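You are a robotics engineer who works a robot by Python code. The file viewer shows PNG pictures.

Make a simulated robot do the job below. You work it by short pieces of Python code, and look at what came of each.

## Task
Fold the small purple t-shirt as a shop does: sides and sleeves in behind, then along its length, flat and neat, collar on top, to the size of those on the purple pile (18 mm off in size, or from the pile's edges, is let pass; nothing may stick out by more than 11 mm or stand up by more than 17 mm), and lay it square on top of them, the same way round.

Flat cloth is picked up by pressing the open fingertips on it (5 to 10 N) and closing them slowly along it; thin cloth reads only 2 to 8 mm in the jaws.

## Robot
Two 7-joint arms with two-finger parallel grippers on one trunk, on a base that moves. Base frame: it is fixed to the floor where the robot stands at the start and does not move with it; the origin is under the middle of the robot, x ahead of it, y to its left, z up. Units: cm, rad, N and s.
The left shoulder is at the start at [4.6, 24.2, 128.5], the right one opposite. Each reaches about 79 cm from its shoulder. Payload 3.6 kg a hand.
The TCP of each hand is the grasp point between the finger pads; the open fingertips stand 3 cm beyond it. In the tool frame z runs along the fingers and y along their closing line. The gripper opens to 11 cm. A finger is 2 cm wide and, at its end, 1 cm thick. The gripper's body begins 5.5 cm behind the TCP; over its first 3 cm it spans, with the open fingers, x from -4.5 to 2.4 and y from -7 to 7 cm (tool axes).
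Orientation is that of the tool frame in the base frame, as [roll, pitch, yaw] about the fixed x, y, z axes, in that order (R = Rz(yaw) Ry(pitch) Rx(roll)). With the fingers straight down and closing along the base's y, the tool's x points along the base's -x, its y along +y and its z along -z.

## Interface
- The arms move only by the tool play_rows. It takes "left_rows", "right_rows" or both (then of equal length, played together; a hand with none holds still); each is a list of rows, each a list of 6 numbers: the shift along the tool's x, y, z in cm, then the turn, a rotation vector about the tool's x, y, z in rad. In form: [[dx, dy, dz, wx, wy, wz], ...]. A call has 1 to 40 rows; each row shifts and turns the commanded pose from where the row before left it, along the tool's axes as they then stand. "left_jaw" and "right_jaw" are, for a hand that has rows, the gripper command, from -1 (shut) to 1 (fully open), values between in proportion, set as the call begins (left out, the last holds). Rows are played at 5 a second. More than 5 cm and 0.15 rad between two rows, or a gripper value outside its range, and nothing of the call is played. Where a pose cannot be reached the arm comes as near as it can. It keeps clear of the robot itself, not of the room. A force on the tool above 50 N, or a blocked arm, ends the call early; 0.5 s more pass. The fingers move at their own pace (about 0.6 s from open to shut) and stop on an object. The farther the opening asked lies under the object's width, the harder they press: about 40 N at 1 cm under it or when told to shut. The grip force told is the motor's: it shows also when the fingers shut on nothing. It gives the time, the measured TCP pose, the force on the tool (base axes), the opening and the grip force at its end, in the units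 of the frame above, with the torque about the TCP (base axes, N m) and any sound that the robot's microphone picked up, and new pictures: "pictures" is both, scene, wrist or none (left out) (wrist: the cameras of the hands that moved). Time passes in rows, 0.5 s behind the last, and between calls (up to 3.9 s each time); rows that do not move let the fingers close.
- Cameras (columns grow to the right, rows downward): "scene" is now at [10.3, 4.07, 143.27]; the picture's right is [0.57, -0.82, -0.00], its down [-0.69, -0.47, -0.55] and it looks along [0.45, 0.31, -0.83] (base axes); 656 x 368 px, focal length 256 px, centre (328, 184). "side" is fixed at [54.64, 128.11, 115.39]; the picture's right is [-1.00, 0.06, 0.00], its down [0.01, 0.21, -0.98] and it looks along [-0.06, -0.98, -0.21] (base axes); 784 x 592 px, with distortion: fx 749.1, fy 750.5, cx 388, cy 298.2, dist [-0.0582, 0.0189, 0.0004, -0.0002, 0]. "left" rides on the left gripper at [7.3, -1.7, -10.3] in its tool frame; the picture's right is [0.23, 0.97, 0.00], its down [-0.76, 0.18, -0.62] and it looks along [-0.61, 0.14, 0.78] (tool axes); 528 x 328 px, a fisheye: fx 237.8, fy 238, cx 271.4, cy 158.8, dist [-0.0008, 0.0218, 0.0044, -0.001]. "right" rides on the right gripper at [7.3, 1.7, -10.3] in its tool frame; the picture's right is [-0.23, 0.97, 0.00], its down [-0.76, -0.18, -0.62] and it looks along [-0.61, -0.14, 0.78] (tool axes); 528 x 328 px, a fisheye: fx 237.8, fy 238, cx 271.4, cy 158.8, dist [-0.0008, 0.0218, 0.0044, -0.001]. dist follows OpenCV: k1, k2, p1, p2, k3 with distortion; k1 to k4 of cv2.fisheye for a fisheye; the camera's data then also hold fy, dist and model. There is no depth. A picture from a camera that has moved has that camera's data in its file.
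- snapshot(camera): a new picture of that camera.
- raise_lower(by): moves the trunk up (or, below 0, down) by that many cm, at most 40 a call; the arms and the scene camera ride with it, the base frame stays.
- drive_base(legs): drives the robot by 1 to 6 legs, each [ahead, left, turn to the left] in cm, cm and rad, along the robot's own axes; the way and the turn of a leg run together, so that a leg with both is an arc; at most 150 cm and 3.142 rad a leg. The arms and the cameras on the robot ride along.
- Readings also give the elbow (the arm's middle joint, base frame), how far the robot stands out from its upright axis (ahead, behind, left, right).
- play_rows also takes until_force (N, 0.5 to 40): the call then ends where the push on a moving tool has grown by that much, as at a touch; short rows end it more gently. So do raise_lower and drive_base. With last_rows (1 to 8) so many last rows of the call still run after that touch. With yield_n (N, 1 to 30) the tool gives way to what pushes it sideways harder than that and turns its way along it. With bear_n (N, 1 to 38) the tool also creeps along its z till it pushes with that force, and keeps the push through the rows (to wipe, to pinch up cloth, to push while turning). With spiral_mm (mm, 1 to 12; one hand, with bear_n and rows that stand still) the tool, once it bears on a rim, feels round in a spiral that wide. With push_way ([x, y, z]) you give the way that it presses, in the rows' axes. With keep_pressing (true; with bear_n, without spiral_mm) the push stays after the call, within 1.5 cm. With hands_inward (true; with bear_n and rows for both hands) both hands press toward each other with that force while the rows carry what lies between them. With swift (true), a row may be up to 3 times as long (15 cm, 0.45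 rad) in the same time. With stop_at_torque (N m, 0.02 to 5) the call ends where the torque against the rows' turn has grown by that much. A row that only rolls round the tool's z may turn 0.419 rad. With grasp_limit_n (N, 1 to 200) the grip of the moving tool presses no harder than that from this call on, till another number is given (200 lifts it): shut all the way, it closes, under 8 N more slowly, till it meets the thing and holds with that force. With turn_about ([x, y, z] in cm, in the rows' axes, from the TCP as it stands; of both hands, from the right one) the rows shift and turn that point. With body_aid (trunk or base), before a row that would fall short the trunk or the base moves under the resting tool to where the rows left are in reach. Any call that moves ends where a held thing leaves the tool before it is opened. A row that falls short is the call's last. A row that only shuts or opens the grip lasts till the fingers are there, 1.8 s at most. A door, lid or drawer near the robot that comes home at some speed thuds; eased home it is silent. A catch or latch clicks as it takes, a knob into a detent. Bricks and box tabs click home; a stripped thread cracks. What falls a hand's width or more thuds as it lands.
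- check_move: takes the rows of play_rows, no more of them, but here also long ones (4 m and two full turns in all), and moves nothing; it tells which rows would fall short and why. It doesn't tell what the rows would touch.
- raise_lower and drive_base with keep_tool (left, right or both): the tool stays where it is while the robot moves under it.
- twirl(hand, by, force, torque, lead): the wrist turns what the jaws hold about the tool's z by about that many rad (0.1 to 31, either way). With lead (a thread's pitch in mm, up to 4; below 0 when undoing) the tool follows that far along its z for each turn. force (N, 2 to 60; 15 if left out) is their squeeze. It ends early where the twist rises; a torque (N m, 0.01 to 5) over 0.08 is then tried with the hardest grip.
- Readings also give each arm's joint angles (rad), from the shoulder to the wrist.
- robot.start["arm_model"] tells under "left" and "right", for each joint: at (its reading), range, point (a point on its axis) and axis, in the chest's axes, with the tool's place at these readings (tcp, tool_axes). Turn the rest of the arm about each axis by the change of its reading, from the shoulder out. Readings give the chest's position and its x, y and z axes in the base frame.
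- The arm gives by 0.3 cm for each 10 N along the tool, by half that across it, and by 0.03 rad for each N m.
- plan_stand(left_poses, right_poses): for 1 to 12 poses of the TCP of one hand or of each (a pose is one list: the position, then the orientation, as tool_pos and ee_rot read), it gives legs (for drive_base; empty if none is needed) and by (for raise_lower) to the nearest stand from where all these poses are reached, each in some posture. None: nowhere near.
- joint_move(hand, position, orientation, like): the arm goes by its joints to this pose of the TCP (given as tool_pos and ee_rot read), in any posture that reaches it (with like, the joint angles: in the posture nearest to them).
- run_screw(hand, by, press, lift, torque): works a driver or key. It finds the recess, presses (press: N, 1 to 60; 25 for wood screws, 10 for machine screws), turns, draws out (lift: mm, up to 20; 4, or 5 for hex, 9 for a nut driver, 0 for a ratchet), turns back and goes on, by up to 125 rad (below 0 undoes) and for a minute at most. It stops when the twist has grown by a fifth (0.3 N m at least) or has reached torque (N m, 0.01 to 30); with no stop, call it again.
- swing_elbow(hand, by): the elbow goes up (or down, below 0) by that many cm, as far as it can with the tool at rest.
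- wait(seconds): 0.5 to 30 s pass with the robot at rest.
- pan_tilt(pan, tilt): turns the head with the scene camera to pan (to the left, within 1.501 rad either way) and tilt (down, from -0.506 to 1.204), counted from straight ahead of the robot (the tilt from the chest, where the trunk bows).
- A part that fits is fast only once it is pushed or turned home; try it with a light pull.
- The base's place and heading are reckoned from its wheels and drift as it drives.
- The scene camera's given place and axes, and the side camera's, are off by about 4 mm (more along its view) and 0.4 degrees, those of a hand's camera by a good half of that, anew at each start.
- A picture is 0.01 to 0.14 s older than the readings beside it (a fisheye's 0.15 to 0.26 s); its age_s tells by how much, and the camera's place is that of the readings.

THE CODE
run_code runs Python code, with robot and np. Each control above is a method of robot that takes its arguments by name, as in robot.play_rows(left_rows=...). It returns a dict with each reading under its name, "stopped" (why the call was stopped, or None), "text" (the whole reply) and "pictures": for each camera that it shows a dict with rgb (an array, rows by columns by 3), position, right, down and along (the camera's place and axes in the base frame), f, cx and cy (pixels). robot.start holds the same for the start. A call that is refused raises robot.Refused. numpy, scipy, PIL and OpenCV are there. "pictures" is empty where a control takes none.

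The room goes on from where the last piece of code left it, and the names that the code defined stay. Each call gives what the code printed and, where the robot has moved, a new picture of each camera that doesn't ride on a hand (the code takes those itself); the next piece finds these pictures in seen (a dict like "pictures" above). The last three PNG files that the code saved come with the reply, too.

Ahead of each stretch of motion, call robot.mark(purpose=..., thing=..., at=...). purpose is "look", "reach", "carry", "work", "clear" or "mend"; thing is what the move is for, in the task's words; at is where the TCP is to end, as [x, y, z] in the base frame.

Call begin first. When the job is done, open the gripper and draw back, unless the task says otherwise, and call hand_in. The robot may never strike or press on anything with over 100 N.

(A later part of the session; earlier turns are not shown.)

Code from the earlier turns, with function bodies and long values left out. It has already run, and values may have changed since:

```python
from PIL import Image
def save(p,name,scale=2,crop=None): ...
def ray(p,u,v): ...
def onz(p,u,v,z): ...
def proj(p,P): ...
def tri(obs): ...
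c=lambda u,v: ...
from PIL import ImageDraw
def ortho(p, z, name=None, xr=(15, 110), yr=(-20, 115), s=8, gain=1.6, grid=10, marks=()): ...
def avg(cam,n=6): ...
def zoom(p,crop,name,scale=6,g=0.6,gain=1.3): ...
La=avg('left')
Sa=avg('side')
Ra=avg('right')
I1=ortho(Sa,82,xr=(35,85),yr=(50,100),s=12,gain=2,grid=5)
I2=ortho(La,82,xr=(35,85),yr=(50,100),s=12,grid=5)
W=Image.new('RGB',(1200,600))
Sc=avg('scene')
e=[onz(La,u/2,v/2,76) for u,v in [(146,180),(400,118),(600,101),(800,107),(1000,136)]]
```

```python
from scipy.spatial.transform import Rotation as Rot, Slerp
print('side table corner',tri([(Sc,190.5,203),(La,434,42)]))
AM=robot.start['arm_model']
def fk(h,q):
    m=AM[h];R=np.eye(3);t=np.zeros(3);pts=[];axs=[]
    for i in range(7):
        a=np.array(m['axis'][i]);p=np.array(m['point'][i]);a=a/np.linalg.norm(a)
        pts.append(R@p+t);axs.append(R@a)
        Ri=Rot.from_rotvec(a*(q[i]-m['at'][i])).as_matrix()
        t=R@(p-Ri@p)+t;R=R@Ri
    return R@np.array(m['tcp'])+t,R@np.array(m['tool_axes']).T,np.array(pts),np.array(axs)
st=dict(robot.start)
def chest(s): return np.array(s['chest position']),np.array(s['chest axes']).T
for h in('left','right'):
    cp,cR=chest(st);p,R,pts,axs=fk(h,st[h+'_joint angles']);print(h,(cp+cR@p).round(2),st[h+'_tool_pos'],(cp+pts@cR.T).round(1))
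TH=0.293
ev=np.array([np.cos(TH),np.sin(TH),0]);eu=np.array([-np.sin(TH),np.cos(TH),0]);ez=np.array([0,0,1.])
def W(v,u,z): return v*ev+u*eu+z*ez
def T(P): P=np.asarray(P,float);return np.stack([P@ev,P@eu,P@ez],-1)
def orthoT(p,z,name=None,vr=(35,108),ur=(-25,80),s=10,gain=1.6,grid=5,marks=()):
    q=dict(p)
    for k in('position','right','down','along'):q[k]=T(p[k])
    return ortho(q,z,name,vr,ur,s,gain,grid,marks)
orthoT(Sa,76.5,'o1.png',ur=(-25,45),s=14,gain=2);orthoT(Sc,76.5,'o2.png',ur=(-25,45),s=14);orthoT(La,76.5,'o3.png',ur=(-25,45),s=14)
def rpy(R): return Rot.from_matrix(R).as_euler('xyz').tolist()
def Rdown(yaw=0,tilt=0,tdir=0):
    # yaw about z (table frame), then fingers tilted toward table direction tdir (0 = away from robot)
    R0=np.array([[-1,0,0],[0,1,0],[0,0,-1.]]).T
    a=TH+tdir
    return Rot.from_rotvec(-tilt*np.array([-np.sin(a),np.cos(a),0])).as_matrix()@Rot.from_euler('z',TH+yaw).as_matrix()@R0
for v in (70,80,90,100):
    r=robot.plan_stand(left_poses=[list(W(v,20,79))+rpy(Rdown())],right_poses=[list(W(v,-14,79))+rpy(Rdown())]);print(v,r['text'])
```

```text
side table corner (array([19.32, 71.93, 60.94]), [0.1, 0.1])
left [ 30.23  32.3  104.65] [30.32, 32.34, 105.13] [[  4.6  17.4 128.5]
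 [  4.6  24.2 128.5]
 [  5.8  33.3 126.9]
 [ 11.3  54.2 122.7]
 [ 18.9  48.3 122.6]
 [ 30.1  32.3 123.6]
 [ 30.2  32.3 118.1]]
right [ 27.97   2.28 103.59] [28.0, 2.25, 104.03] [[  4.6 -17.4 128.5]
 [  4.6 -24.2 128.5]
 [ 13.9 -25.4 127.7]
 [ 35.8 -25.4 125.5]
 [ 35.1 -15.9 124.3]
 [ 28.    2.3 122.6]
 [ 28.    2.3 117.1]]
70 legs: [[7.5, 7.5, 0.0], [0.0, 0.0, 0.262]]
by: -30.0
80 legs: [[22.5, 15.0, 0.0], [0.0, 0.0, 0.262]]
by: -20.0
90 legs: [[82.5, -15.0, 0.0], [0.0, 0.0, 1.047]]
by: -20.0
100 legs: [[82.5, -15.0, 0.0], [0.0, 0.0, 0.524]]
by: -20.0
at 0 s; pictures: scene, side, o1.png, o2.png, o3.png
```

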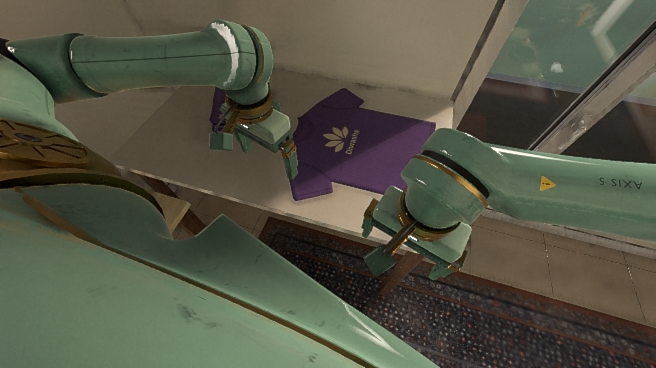

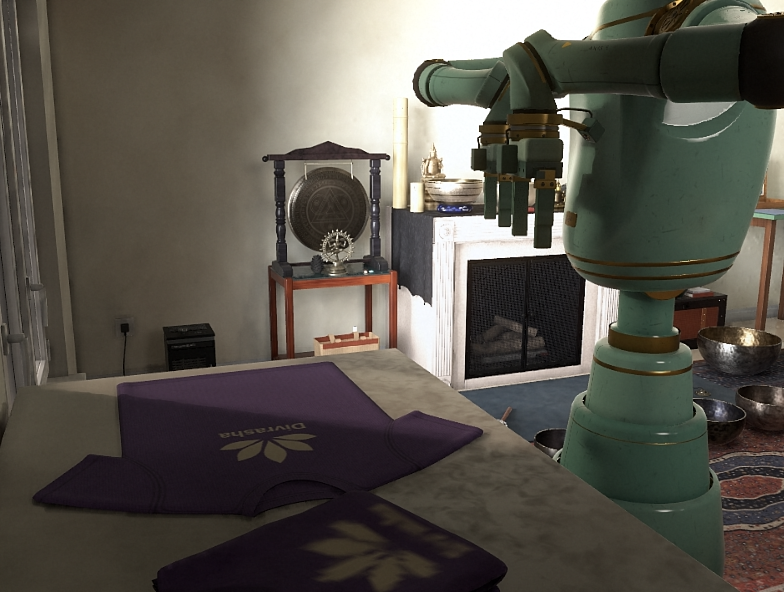

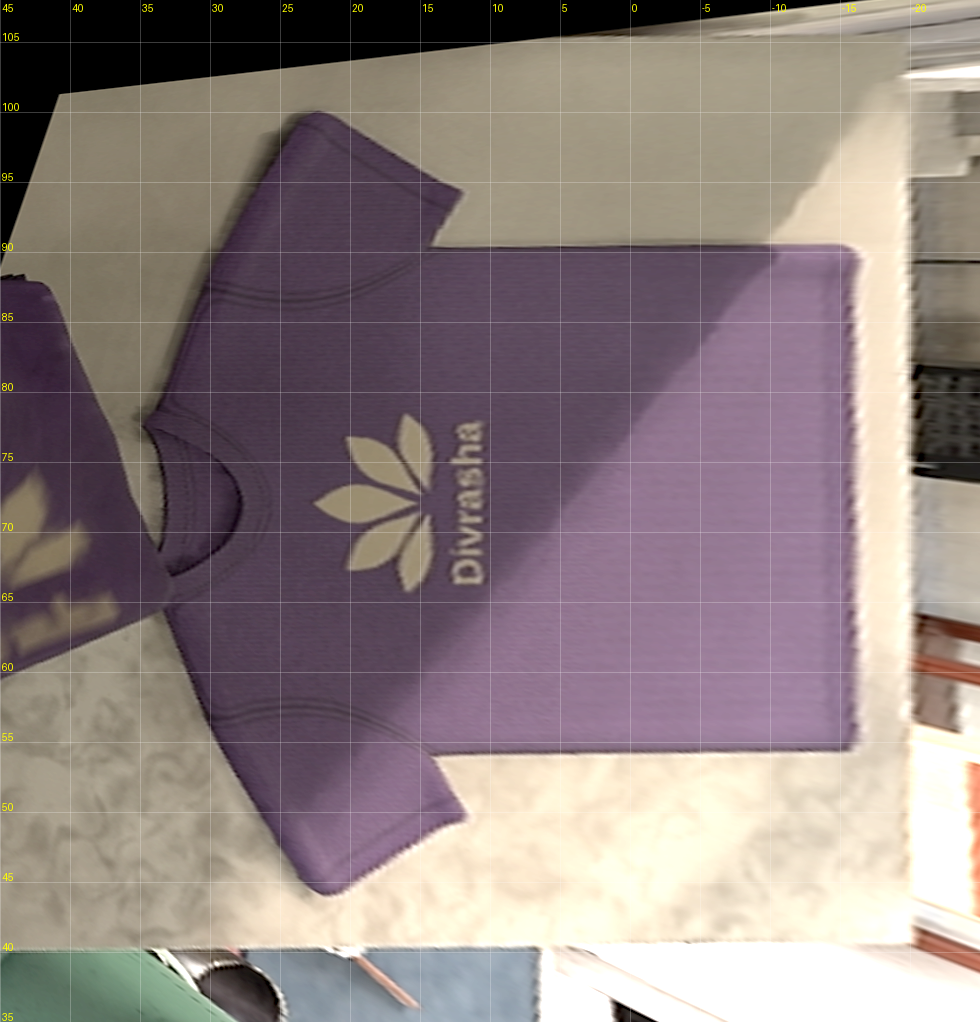

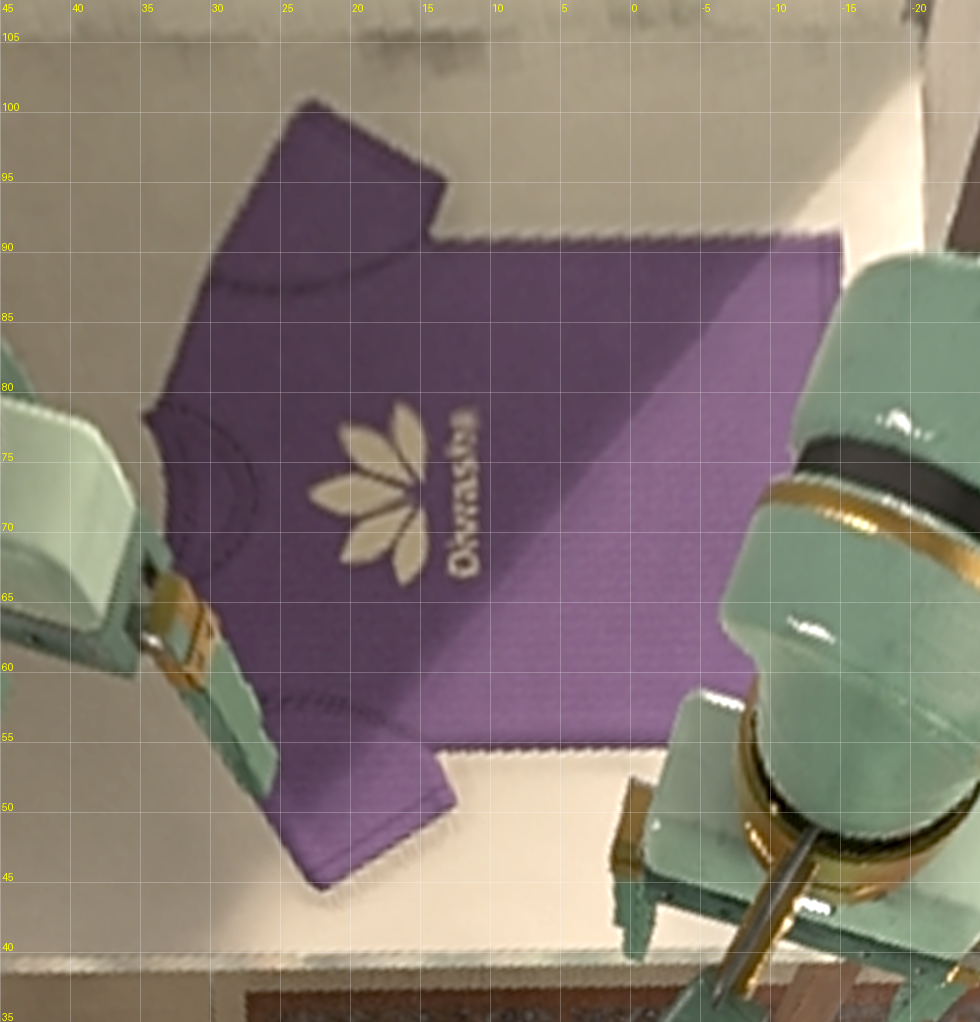

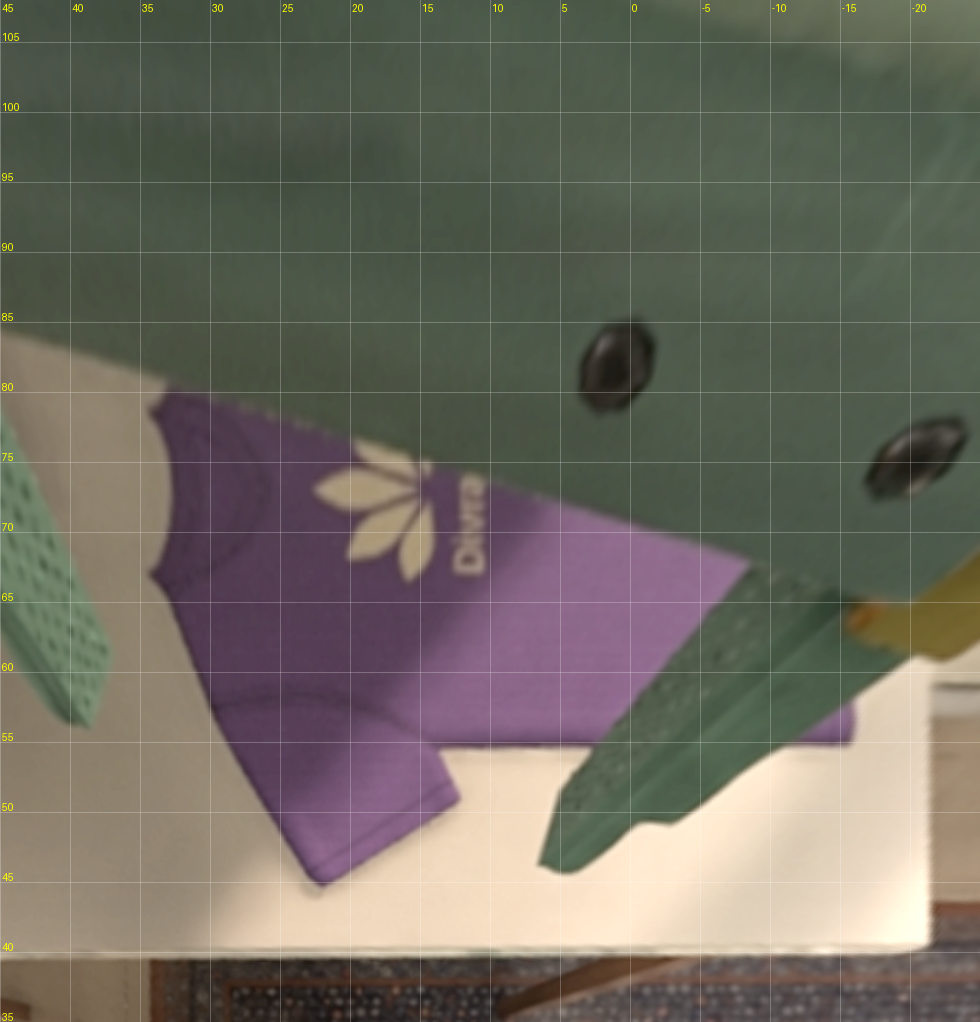

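```python
def pose(h,s=None):
    s=s or st
    return np.array(s[h+'_tool_pos'],float),Rot.from_euler('xyz',s[h+'_ee_rot']).as_matrix()
def rows_from(p0,R0,poses):
    rows=[];p,R=p0,R0
    for q,Q in poses:
        rows.append(list(R.T@(q-p))+list(Rot.from_matrix(R.T@Q).as_rotvec()));p,R=q,Q
    return [[float(x) for x in r] for r in rows]
for x in (55,60,63,66,69,72,76,80):
    r=robot.check_move(left_rows=rows_from(*pose('left'),[(np.array([x,24.2,79.]),Rdown(-TH))]));print(x,r['text'])
for v in (78,80,82.6,84):
    r=robot.plan_stand(left_poses=[list(W(v,31,79))+rpy(Rdown(np.pi/2))],right_poses=[list(W(v,-14,79))+rpy(Rdown(-np.pi/2))]);print(v,r['text'])
```

```text
55 every row is in reach
60 left hand would fall short: row 1 (row 1: the arm is stretched; short by 3.1 cm and 0.0 rad; the last pose is in reach with the trunk moved by -15.0 cm; with body_aid the robot looks for a place from which the rows are in reach)
63 left hand would fall short: row 1 (row 1: the arm is stretched; short by 5.8 cm and 0.0 rad; the last pose is in reach with the trunk moved by -20.0 cm; with body_aid the robot looks for a place from which the rows are in reach)
66 left hand would fall short: row 1 (row 1: the arm is stretched; short by 8.5 cm and 0.0 rad; the last pose is in reach with the trunk moved by -20.0 cm; with body_aid the robot looks for a place from which the rows are in reach)
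69 left hand would fall short: row 1 (row 1: the arm is stretched; short by 11.3 cm and 0.0 rad; the last pose is in reach with the trunk moved by -25.0 cm; with body_aid the robot looks for a place from which the rows are in reach)
72 left hand would fall short: row 1 (row 1: the arm is stretched; short by 14.0 cm and 0.0 rad; the last pose is in reach with the trunk moved by -35.0 cm; with body_aid the robot looks for a place from which the rows are in reach)
76 left hand would fall short: row 1 (row 1: the arm is stretched; short by 17.7 cm and 0.0 rad; the last pose is in reach with the trunk moved by -35.0 cm; with body_aid the robot looks for a place from which the rows are in reach)
80 left hand would fall short: row 1 (row 1: the arm is stretched; short by 21.4 cm and 0.0 rad; no clear posture reaches the last pose from here; it does with the base 10.0 cm ahead and 0.0 to the left and the trunk moved by -30.0; with body_aid the robot looks for a place from which the rows are in reach)
78 legs: [[22.5, 22.5, 0.0]]
by: -20.0
80 legs: [[22.5, 15.0, 0.0], [0.0, 0.0, 0.262]]
by: -20.0
82.6 legs: [[22.5, 15.0, 0.0], [0.0, 0.0, 0.262]]
by: -20.0
84 legs: [[22.5, 22.5, 0.0], [0.0, 0.0, 0.262]]
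by: -20.0
at 0 s; pictures: scene, side
```

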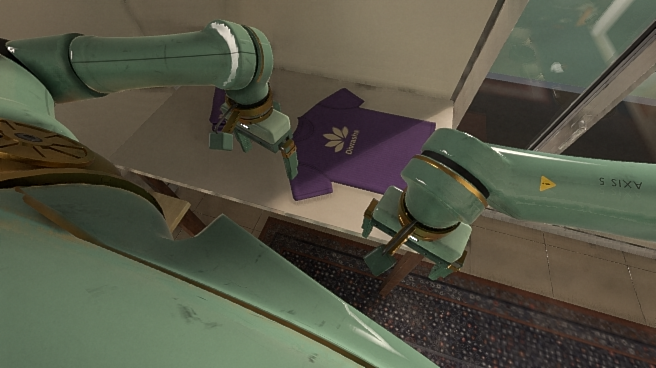

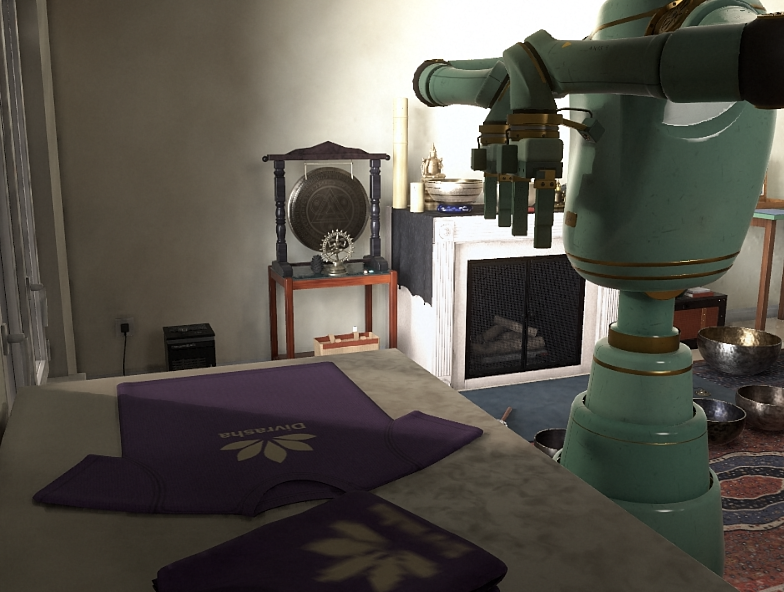

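```python
def ik(h,p,R,q0,cp,cR,iters=150,w=None,elbow=None):
    pc=cR.T@(p-cp)-np.array([0,0,.45]);Rc=cR.T@R;q=np.array(q0,float);lim=np.array(AM[h]['range'])
    for i in range(iters):
        P,Q,pts,axs=fk(h,q)
        e=np.r_[pc-P,20*Rot.from_matrix(Rc@Q.T).as_rotvec()]
        if np.linalg.norm(e)<.02:break
        J=np.vstack([np.cross(axs,P-pts).T,20*axs.T])
        dq=J.T@np.linalg.solve(J@J.T+1.0*np.eye(6),e)
        dq*=min(1,.2/np.abs(dq).max())
        q=np.clip(q+dq,lim[:,0]+.03,lim[:,1]-.03)
    return q,np.linalg.norm(e),cp+cR@pts[3]
def interp(p0,R0,p1,R1,n):
    sl=Slerp([0,1],Rot.from_matrix([R0,R1]))
    return [(p0+(p1-p0)*t,sl(t).as_matrix()) for t in np.linspace(0,1,n+1)[1:]]
def chest_at(v,u,dz,fw,pitch,yaw=0):
    R=Rot.from_euler('z',TH+yaw).as_matrix()
    return W(v,u,129.1+dz)+R@np.array([2.67+fw,0,0]),R@Rot.from_euler('y',pitch).as_matrix()
cp,cR=chest_at(19,9,-20,4,.2)
for h,uu in(('left',31),('right',-14)):
  for yaw in(-np.pi/2,0,np.pi/2):
    q=np.array(st[h+'_joint angles']);P,Q,_,_=fk(h,q);p0=cp+cR@P;R0=cR@Q
    for p,R in interp(p0,R0,W(82.6,uu,80),Rdown(yaw),20):
        q,e,el=ik(h,p,R,q,cp,cR)
    print(h,round(yaw,2),q.round(2),round(e,2),T(el).round(1))
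```

```text
left -1.57 [ 1.21  0.22 -0.56  0.97  1.43 -2.29 -0.42] 0.0 [54.9 38.3 93.9]
left 0 [ 1.28  0.3  -0.79  0.97  1.58 -2.17  1.16] 0.0 [55.3 40.4 95.6]
left 1.57 [ 1.35  0.35 -0.98  0.97  1.69 -2.05  2.72] 0.0 [55.6 41.7 97.3]
right -1.57 [ 1.57  0.44 -1.52  0.97 -2.23  1.74 -1.57] 0.0 [ 56.4 -25.9 102.6]
right 0 [ 1.83  0.38 -2.12  0.97 -1.6   1.4  -2.97] 1.4 [ 57.4 -24.5 108.5]
right 1.57 [ 1.85  0.38 -2.15  0.98 -1.57  1.37 -2.97] 32.56 [ 57.4 -24.5 108.9]
at 0 s; pictures: none, as the robot has not moved
```

```python
def upd(r,show=True):
    global st
    for k,v in r.items():
        if k not in('pictures','text'): st[k]=v
    if show:
        print('t',r.get('time_s'),'stopped',r.get('stopped'))
        for h in('left','right'):
            if h+'_tool_pos' in r: print(h,'T',T(r[h+'_tool_pos']).round(2),'rot',r[h+'_ee_rot'],'F',r[h+'_force'],'gap',r[h+'_finger_gap'],r[h+'_grasp_force'],'q',r[h+'_joint angles'])
    return r
robot.mark(purpose='reach',thing='small purple t-shirt',at=[float(x) for x in W(49,41,105)])
r=upd(robot.drive_base(legs=[[17.5,11.9,0.294]]));print(r['text'])
Sc1=avg('scene');L1=avg('left');R1=avg('right')
save(Sc1,'scene.png',2);save(L1,'l.png');save(R1,'r.png')
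```

```text
t 2.5 stopped None
left T [ 48.82  41.58 105.15] rot [3.14, 0.005, -2.84] F [0.0, -0.2, -0.2] gap 10.99 0.1 q [0.684, 1.358, -0.737, 2.402, 2.018, -1.984, 1.614]
right T [ 46.74  11.47 104.05] rot [-3.14, -0.002, -2.838] F [0.0, -0.4, -0.2] gap 10.99 0.1 q [1.56, 0.133, -1.703, 2.066, -2.271, 1.792, -1.758]
time_s: 2.5
left_tool_pos: [34.73, 53.91, 105.15]
left_ee_rot: [3.14, 0.005, -2.84]
left_force: [0.0, -0.2, -0.2]
left_ft_torque: [0.04, 0.02, 0.0]
left_finger_gap: 10.99
left_grasp_force: 0.1
left_joint angles: [0.684, 1.358, -0.737, 2.402, 2.018, -1.984, 1.614]
left_elbow: [10.1, 69.2, 122.81]
right_tool_pos: [41.44, 24.48, 104.05]
right_ee_rot: [-3.14, -0.002, -2.838]
right_force: [0.0, -0.4, -0.2]
right_ft_torque: [0.04, 0.0, 0.01]
right_finger_gap: 10.99
right_grasp_force: 0.1
right_joint angles: [1.56, 0.133, -1.703, 2.066, -2.271, 1.792, -1.758]
right_elbow: [57.01, 0.3, 125.5]
trunk travel left (down, up): [-40.0, 36.3]
robot x, y, heading: [15.14, 13.99, 0.3]
stands out: [42.0, 32.0, 61.0, 32.0]
chest position: [17.9, 14.83, 129.13]
chest axes: [[0.9527, 0.2949, -0.0736], [-0.2956, 0.9553, 0.0003], [0.0704, 0.0215, 0.9973]]
head pan, tilt: [0.606, 0.986]
at 3 s; pictures: scene, side, scene.png, l.png, r.png
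```

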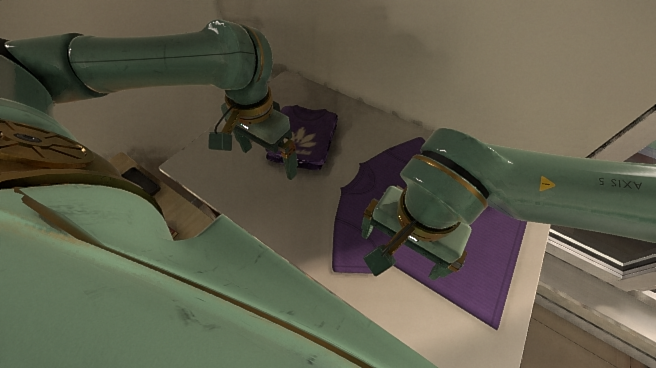

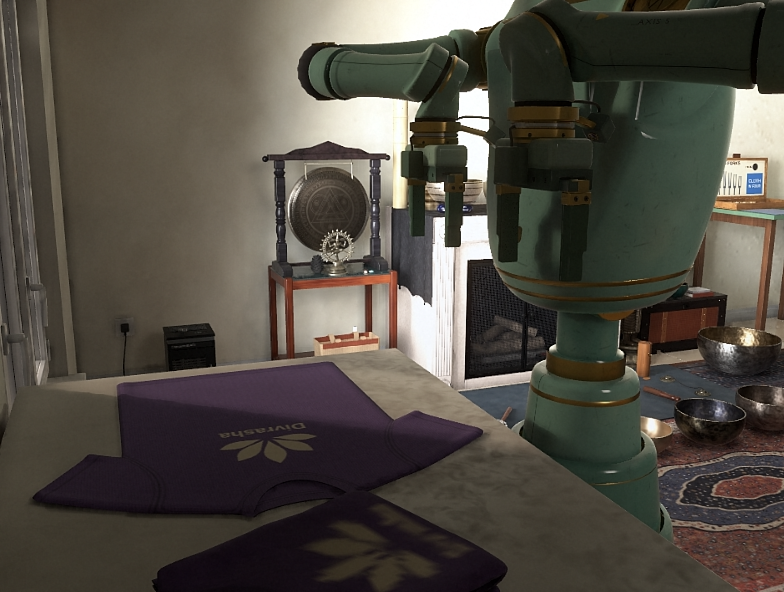

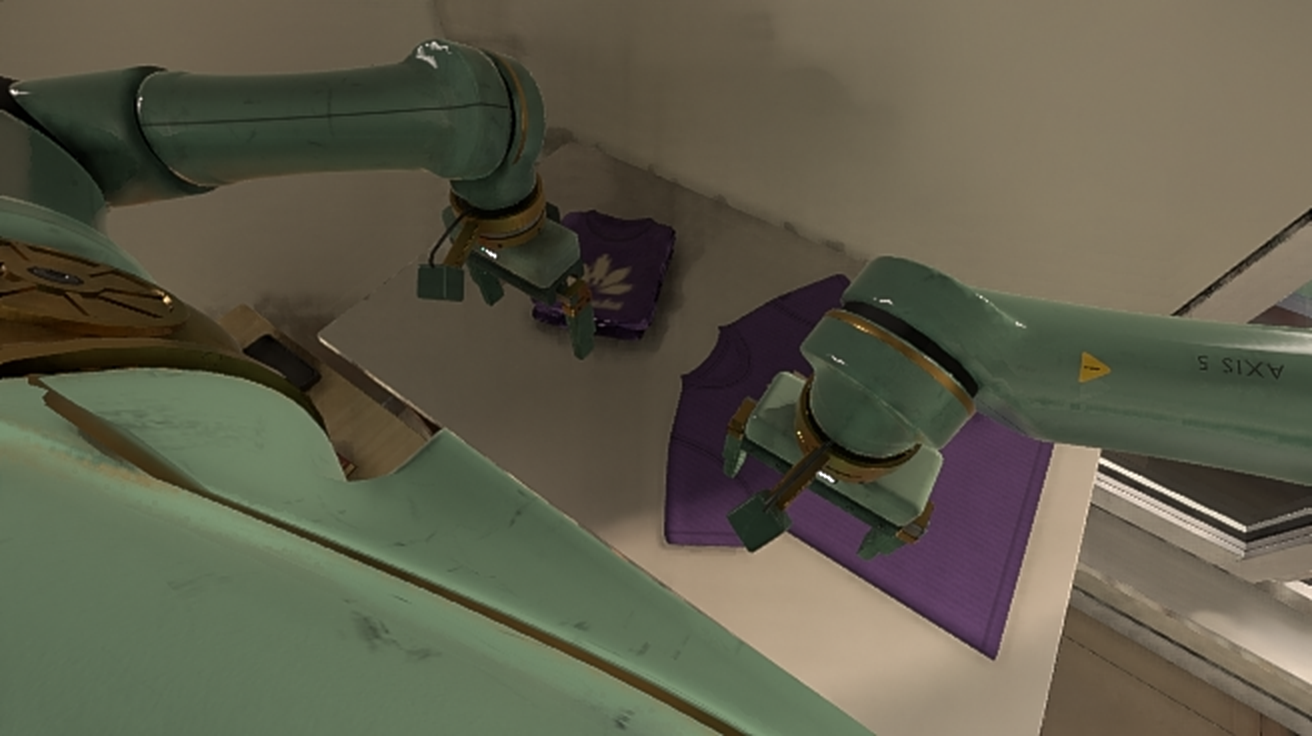

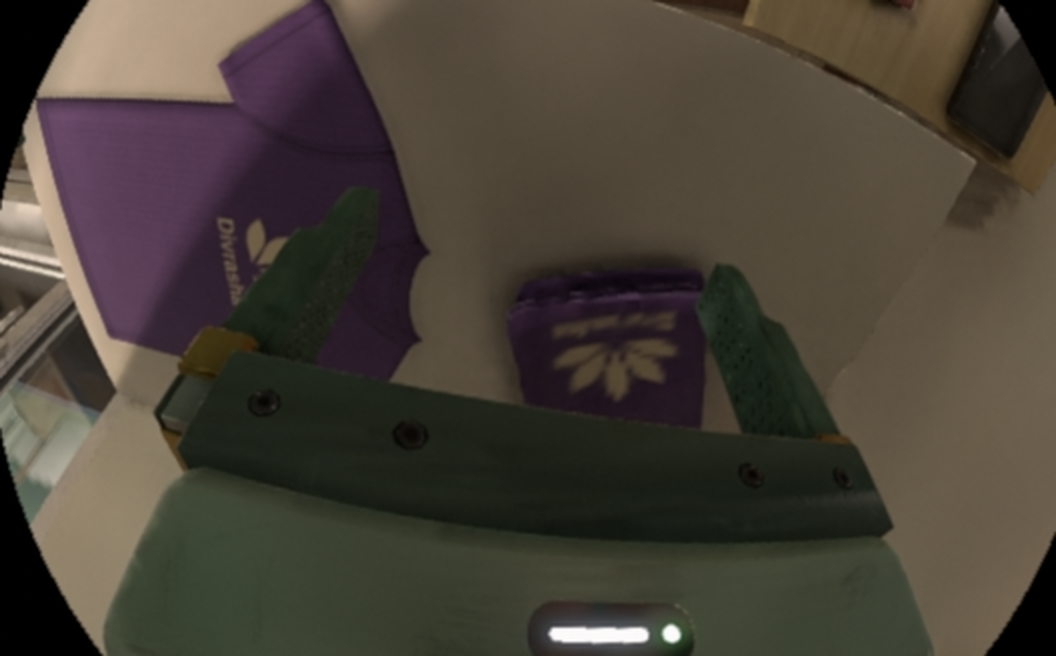

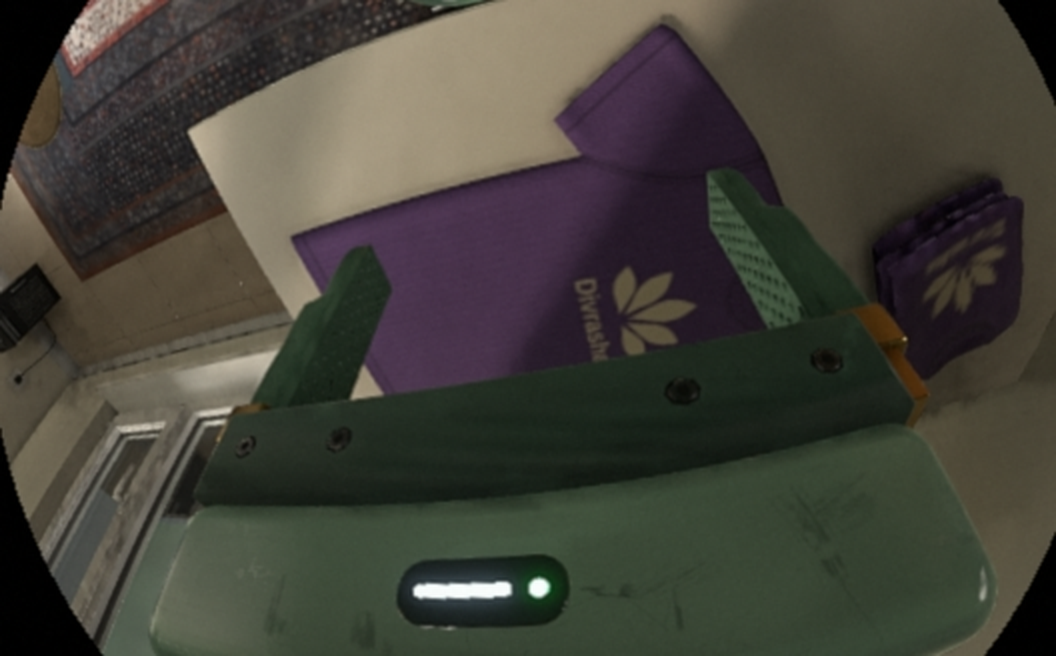

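```python
def tile(ims,name,cols=None):
    cols=cols or len(ims);w=max(i.width for i in ims);h=max(i.height for i in ims)
    Wd=Image.new('RGB',(w*cols,h*((len(ims)+cols-1)//cols)))
    for k,i in enumerate(ims):Wd.paste(i,((k%cols)*w,(k//cols)*h))
    Wd.save(name)
def orthoF(p,z,c,ang,half=(18,15),s=16,gain=2.2,grid=5,marks=()):
    a=np.array([np.cos(ang),np.sin(ang),0]);b=np.array([-np.sin(ang),np.cos(ang),0]);M=np.array([a,b,ez])
    q=dict(p);q['position']=M@(np.array(p['position'])-np.array([c[0],c[1],0]))
    for k in('right','down','along'):q[k]=M@np.array(p[k])
    return ortho(q,z,None,(-half[0],half[0]),(-half[1],half[1]),s,gain,grid,marks)
print('leaf tip',tri([(Sa,297,547),(L1,618/2,403/2)]),tri([(L1,618/2,403/2),(R1,966/2,313/2)]))
print('leaf left',tri([(Sa,440,571),(L1,678/2,347/2),(La,434,188)]))
print('leaf right',tri([(Sa,327,526),(L1,553/2,364/2)]))
tile([orthoF(p,82,(56,76),0.7,gain=g) for p,g in((Sa,2.5),(Sc1,2.8),(L1,2.5),(R1,2.5))],'o1.png',2)
zoom(L1,(235,120,375,225),'z1.png',7,gain=1.8)
tile([orthoT(p,76.4,vr=(37,105),ur=(-25,42),s=9,gain=2) for p in (Sc1,L1,R1,Sa)],'o2.png',2)
```

```text
leaf tip (array([57.46, 75.55, 83.69]), [1.15, 1.15]) (array([56.45, 76.15, 81.83]), [0.9, 0.9])
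leaf left (array([47.71, 76.43, 82.67]), [0.4, 0.22, 0.62])
leaf right (array([56.19, 67.68, 81.76]), [0.06, 0.06])
at 3 s; pictures: o1.png, z1.png, o2.png
```

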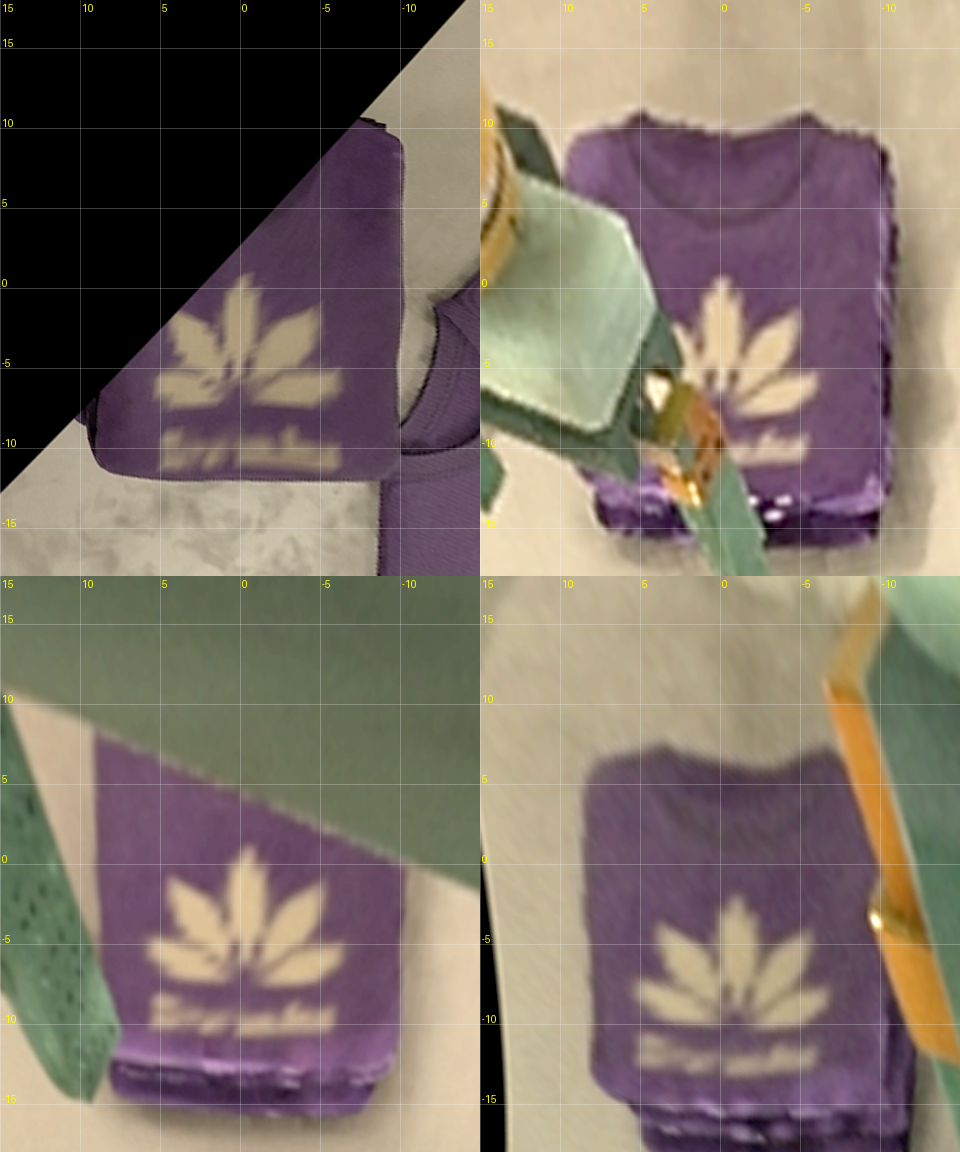

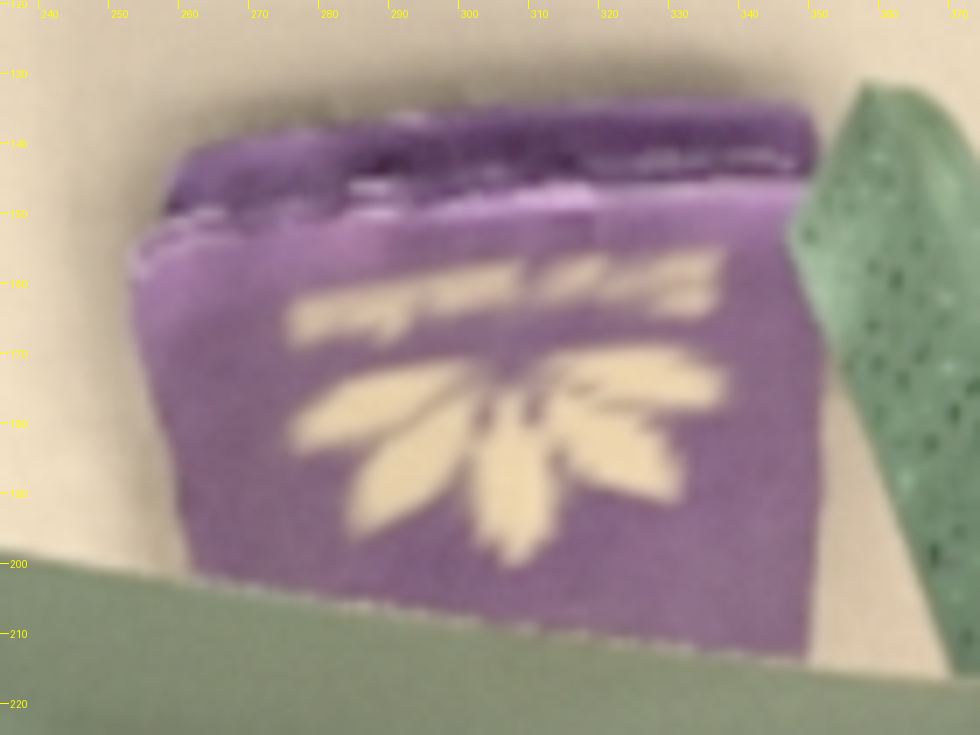

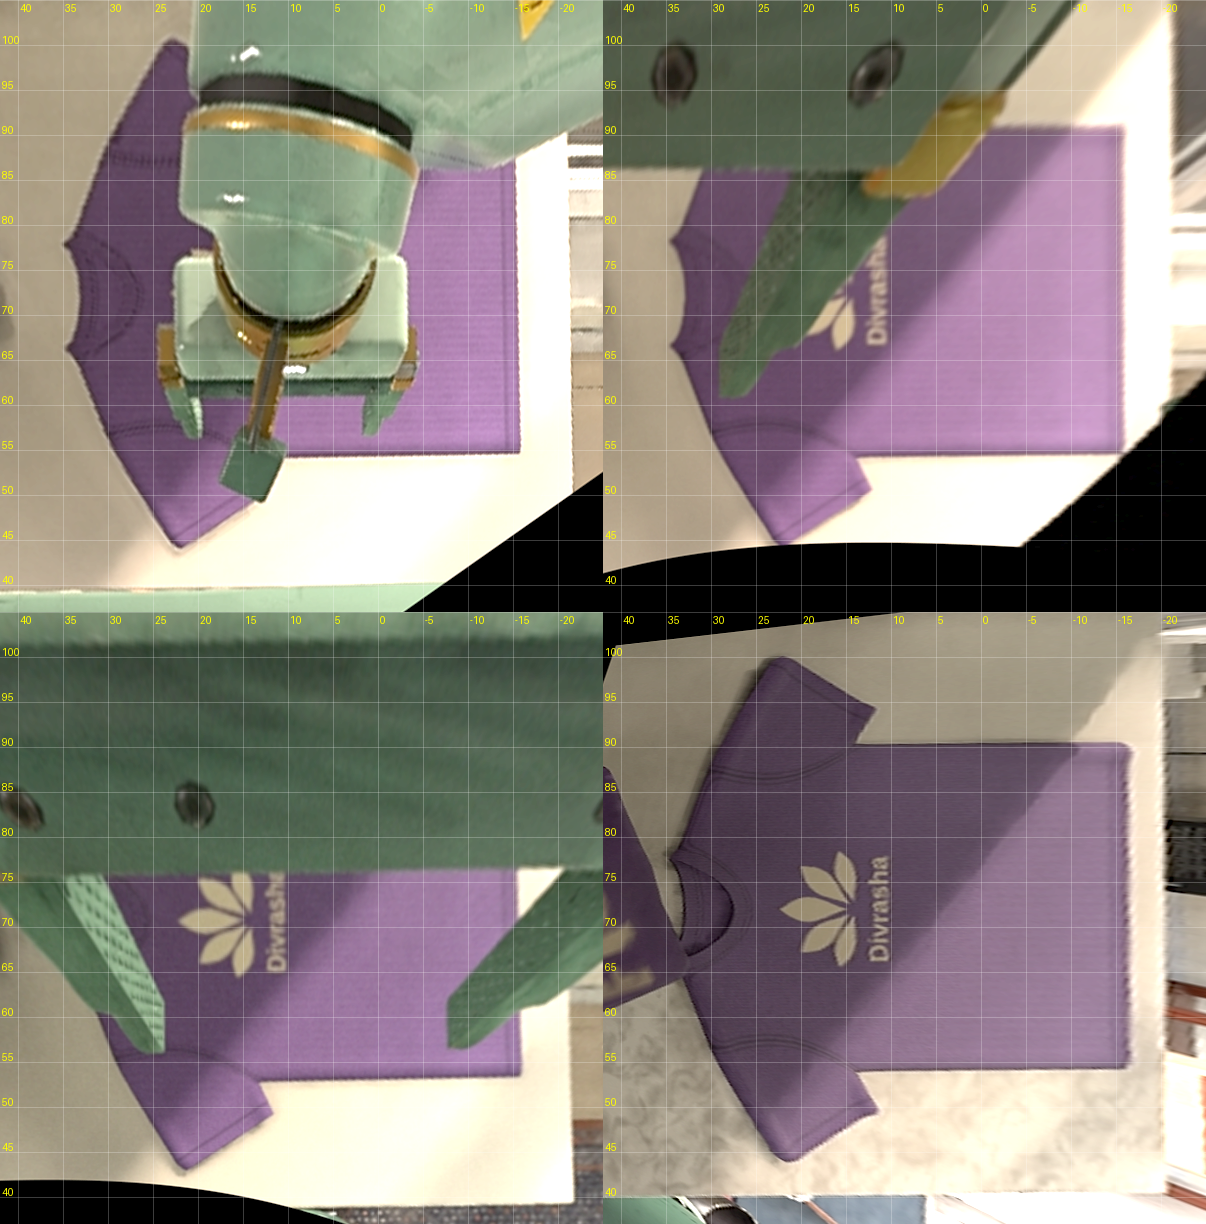

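```python
def jaw(cm): return float(np.clip(-1+2*cm/11.0,-1,1))
def ease(n,e=0.25):
    # trapezoid speed profile, 0..1
    t=(np.arange(n)+.5)/n;w=np.minimum(1,np.minimum(t,1-t)/e+0.15) if e>0 else np.ones(n)
    return np.cumsum(w)/w.sum()
def play(L=None,R=None,check=False,show=True,**kw):
    a={}
    if L is not None:a['left_rows']=rows_from(*pose('left'),L)
    if R is not None:a['right_rows']=rows_from(*pose('right'),R)
    if check:
        r=robot.check_move(**a);print('check:',r['text']);return r
    return upd(robot.play_rows(**a,**kw),show)
def yaw_of(h):
    R=pose(h)[1];return (np.arctan2(-R[1,0],-R[0,0])-TH+np.pi)%(2*np.pi)-np.pi
n=38;s=ease(n,.15)
pl,Rl=pose('left');pr,Rr=pose('right');yl=yaw_of('left');yr=yaw_of('right');print(yl,yr)
gl=W(80.5,29.9,102.5);gr=W(80.5,-13.9,102.5)
Lp=[(pl+(gl-pl)*t,Rdown(yl+(-np.pi/2-yl)*t)) for t in s]
Rp=[(pr+(gr-pr)*t,Rdown(yr+(-1.5*np.pi-yr)*t)) for t in s]
print(np.abs(np.array(rows_from(pr,Rr,Rp))).max(0))
r=play(Lp,Rp,check=True)
```

```text
0.008592653589793553 0.010592653589792889
[1.2453817  1.24608831 0.04574165 0.00162564 0.00197343 0.1393787 ]
check: every row is in reach
at 3 s; pictures: scene, side
```

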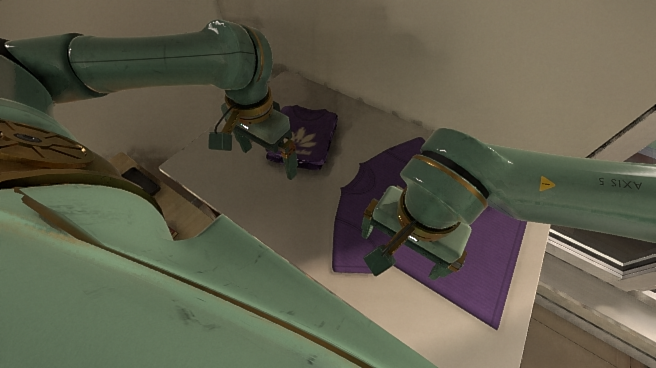

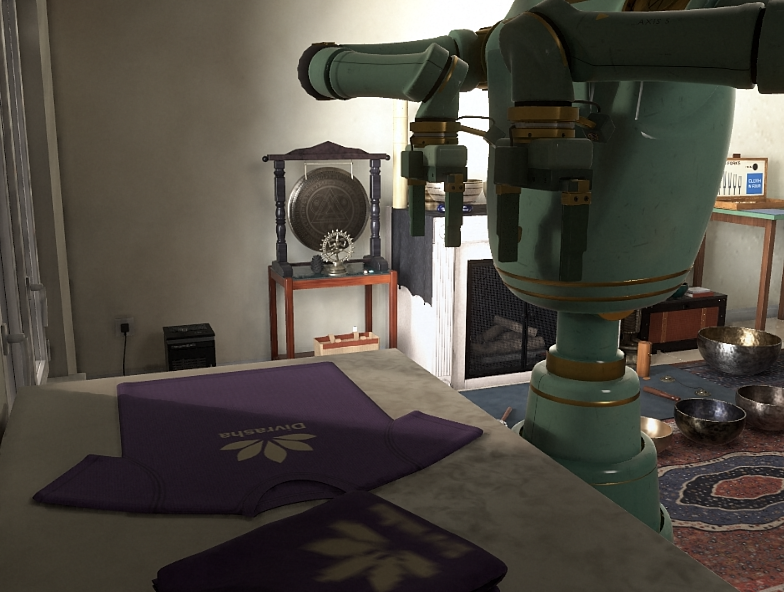

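```python
def mark(purpose,thing,P): robot.mark(purpose=purpose,thing=thing,at=[float(x) for x in P])
SH='small purple t-shirt'
mark('reach',SH,W(82.6,29.9,79.5))
r=play(Lp,Rp,left_jaw=jaw(5),right_jaw=jaw(5))
L2=avg('left',3);R2=avg('right',3)
r=upd(robot.pan_tilt(pan=0.05,tilt=0.85),False)
r=upd(robot.raise_lower(by=-19));print(r['text'])
Sc2=avg('scene',3);L3=avg('left',3);R3=avg('right',3)
save(Sc2,'scene.png',2);tile([Image.fromarray(p['rgb'].astype(np.uint8)) for p in (L2,R2,L3,R3)],'l.png',2)
```

```text
t 11.1 stopped None
left T [ 80.51  29.98 102.31] rot [-3.138, 0.002, 1.864] F [-1.0, 0.4, 0.9] gap 4.99 0.0 q [1.239, 0.178, -0.714, 0.756, 1.478, -2.157, -0.504]
right T [ 80.39 -14.01 102.38] rot [-3.141, 0.0, -1.281] F [-0.9, 0.0, -0.8] gap 4.97 0.0 q [1.401, 0.367, -1.281, 0.82, -2.48, 1.897, 1.396]
t 15.4 stopped None
left T [80.43 29.98 83.39] rot [3.138, -0.004, 1.864] F [-1.1, 0.4, 1.1] gap 4.99 0.1 q [1.276, 0.396, -0.831, 1.269, 1.789, -2.342, -0.119]
right T [ 80.4  -13.99  83.47] rot [3.14, 0.0, -1.281] F [-1.1, 0.2, -1.0] gap 4.97 0.0 q [1.588, 0.599, -1.424, 1.293, -2.347, 1.866, 1.672]
time_s: 15.4
left_tool_pos: [68.34, 51.93, 83.39]
left_ee_rot: [3.138, -0.004, 1.864]
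left_force: [-1.1, 0.4, 1.1]
left_ft_torque: [-0.02, -0.17, 0.0]
left_finger_gap: 4.99
left_grasp_force: 0.1
left_joint angles: [1.276, 0.396, -0.831, 1.269, 1.789, -2.342, -0.119]
left_elbow: [40.59, 57.71, 95.79]
right_tool_pos: [81.01, 9.83, 83.47]
right_ee_rot: [3.14, 0.0, -1.281]
right_force: [-1.1, 0.2, -1.0]
right_ft_torque: [-0.04, -0.15, 0.0]
right_finger_gap: 4.97
right_grasp_force: 0.0
right_joint angles: [1.588, 0.599, -1.424, 1.293, -2.347, 1.866, 1.672]
right_elbow: [62.72, -12.49, 103.49]
trunk travel left (down, up): [-21.0, 55.3]
robot x, y, heading: [15.12, 13.96, 0.3]
stands out: [67.0, 32.0, 42.0, 46.0]
chest position: [23.62, 16.61, 110.14]
chest axes: [[0.9273, 0.2867, -0.2405], [-0.2953, 0.9554, 0.0], [0.2298, 0.071, 0.9706]]
head pan, tilt: [0.051, 0.852]
at 15 s; pictures: scene, side, scene.png, l.png
```

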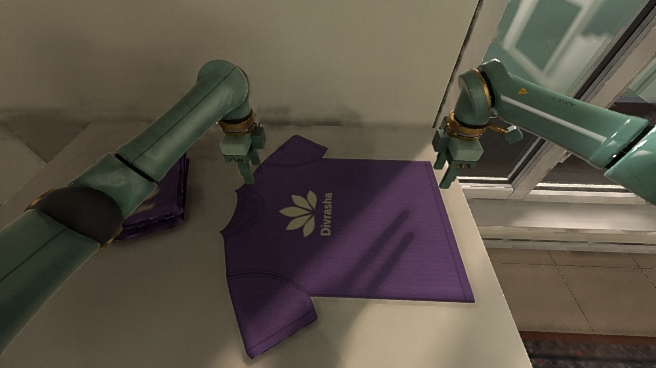

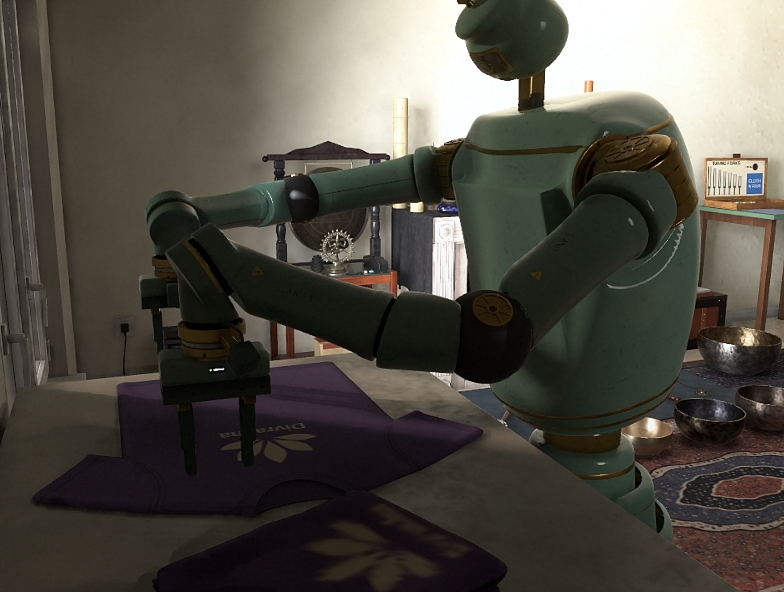

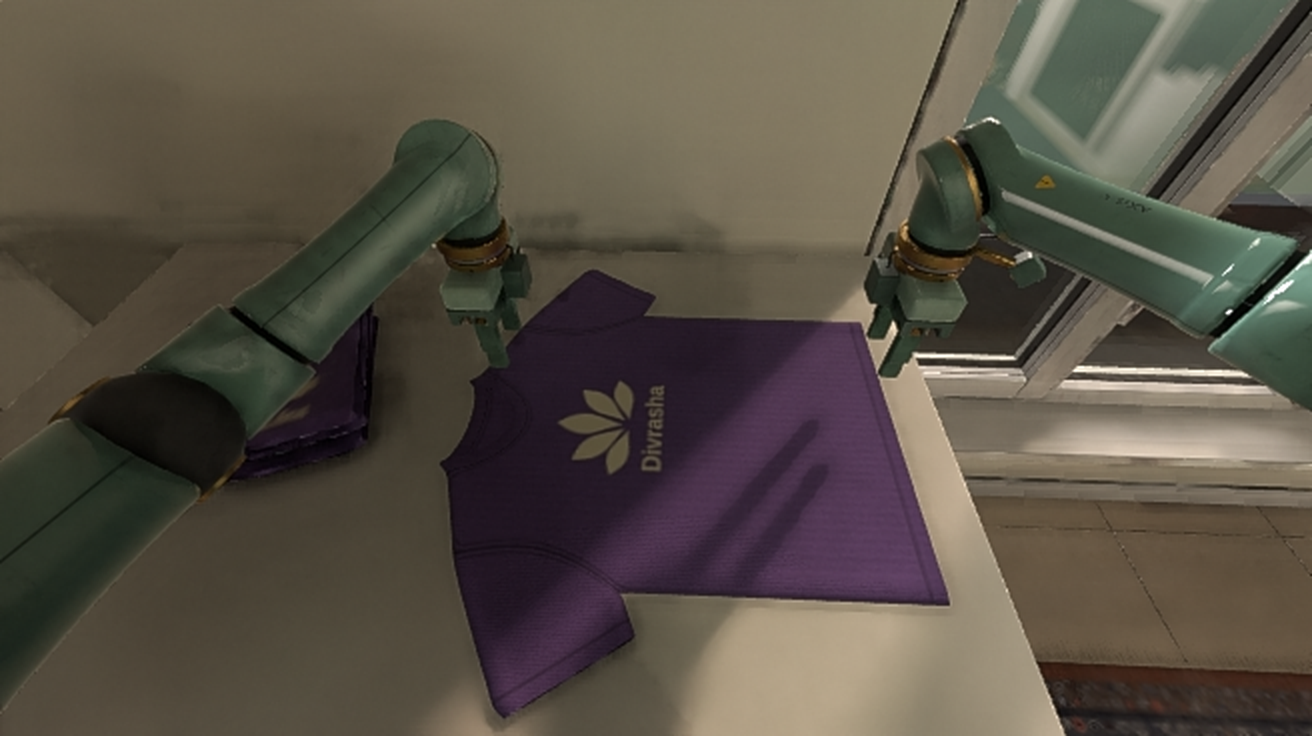

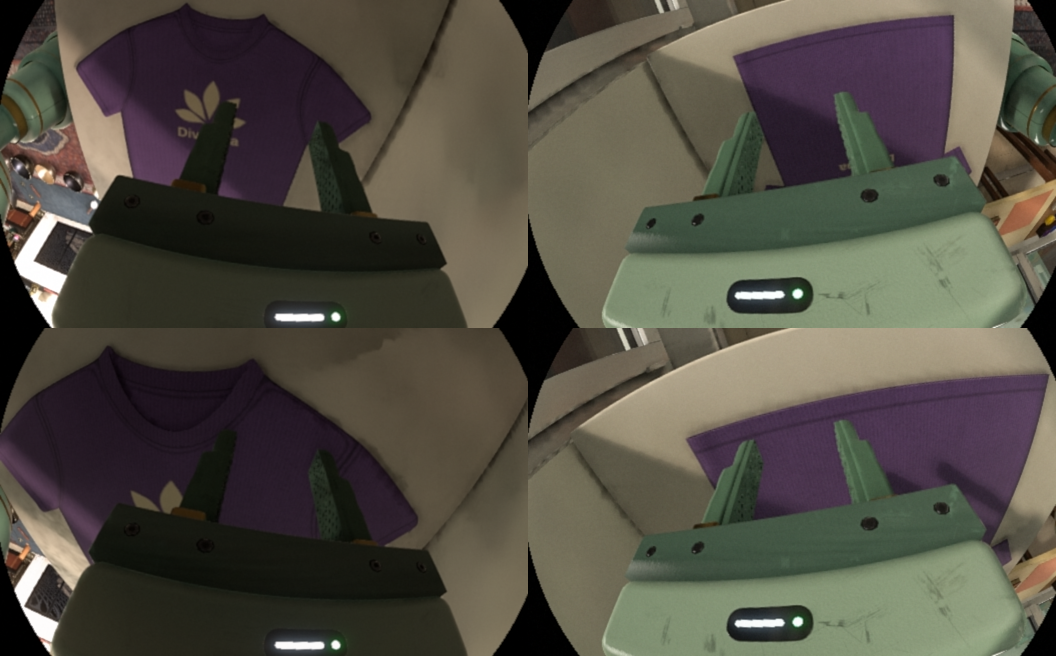

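```python
mk=[np.array([[82.6,-20],[82.6,40]]),[82.6,29.9],[82.6,-13.9]]
tile([orthoT(p,76.4,vr=(40,105),ur=(-22,40),s=10,gain=2.2,marks=mk) for p in (L2,R2,L3,R3)],'o1.png',2)
orthoT(Sc2,76.4,'o2.png',vr=(37,105),ur=(-25,45),s=14,gain=2,marks=mk)
zoom(L3,(80,0,440,210),'z1.png',3,gain=2)
```

```text
at 15 s; pictures: o1.png, o2.png, z1.png
```

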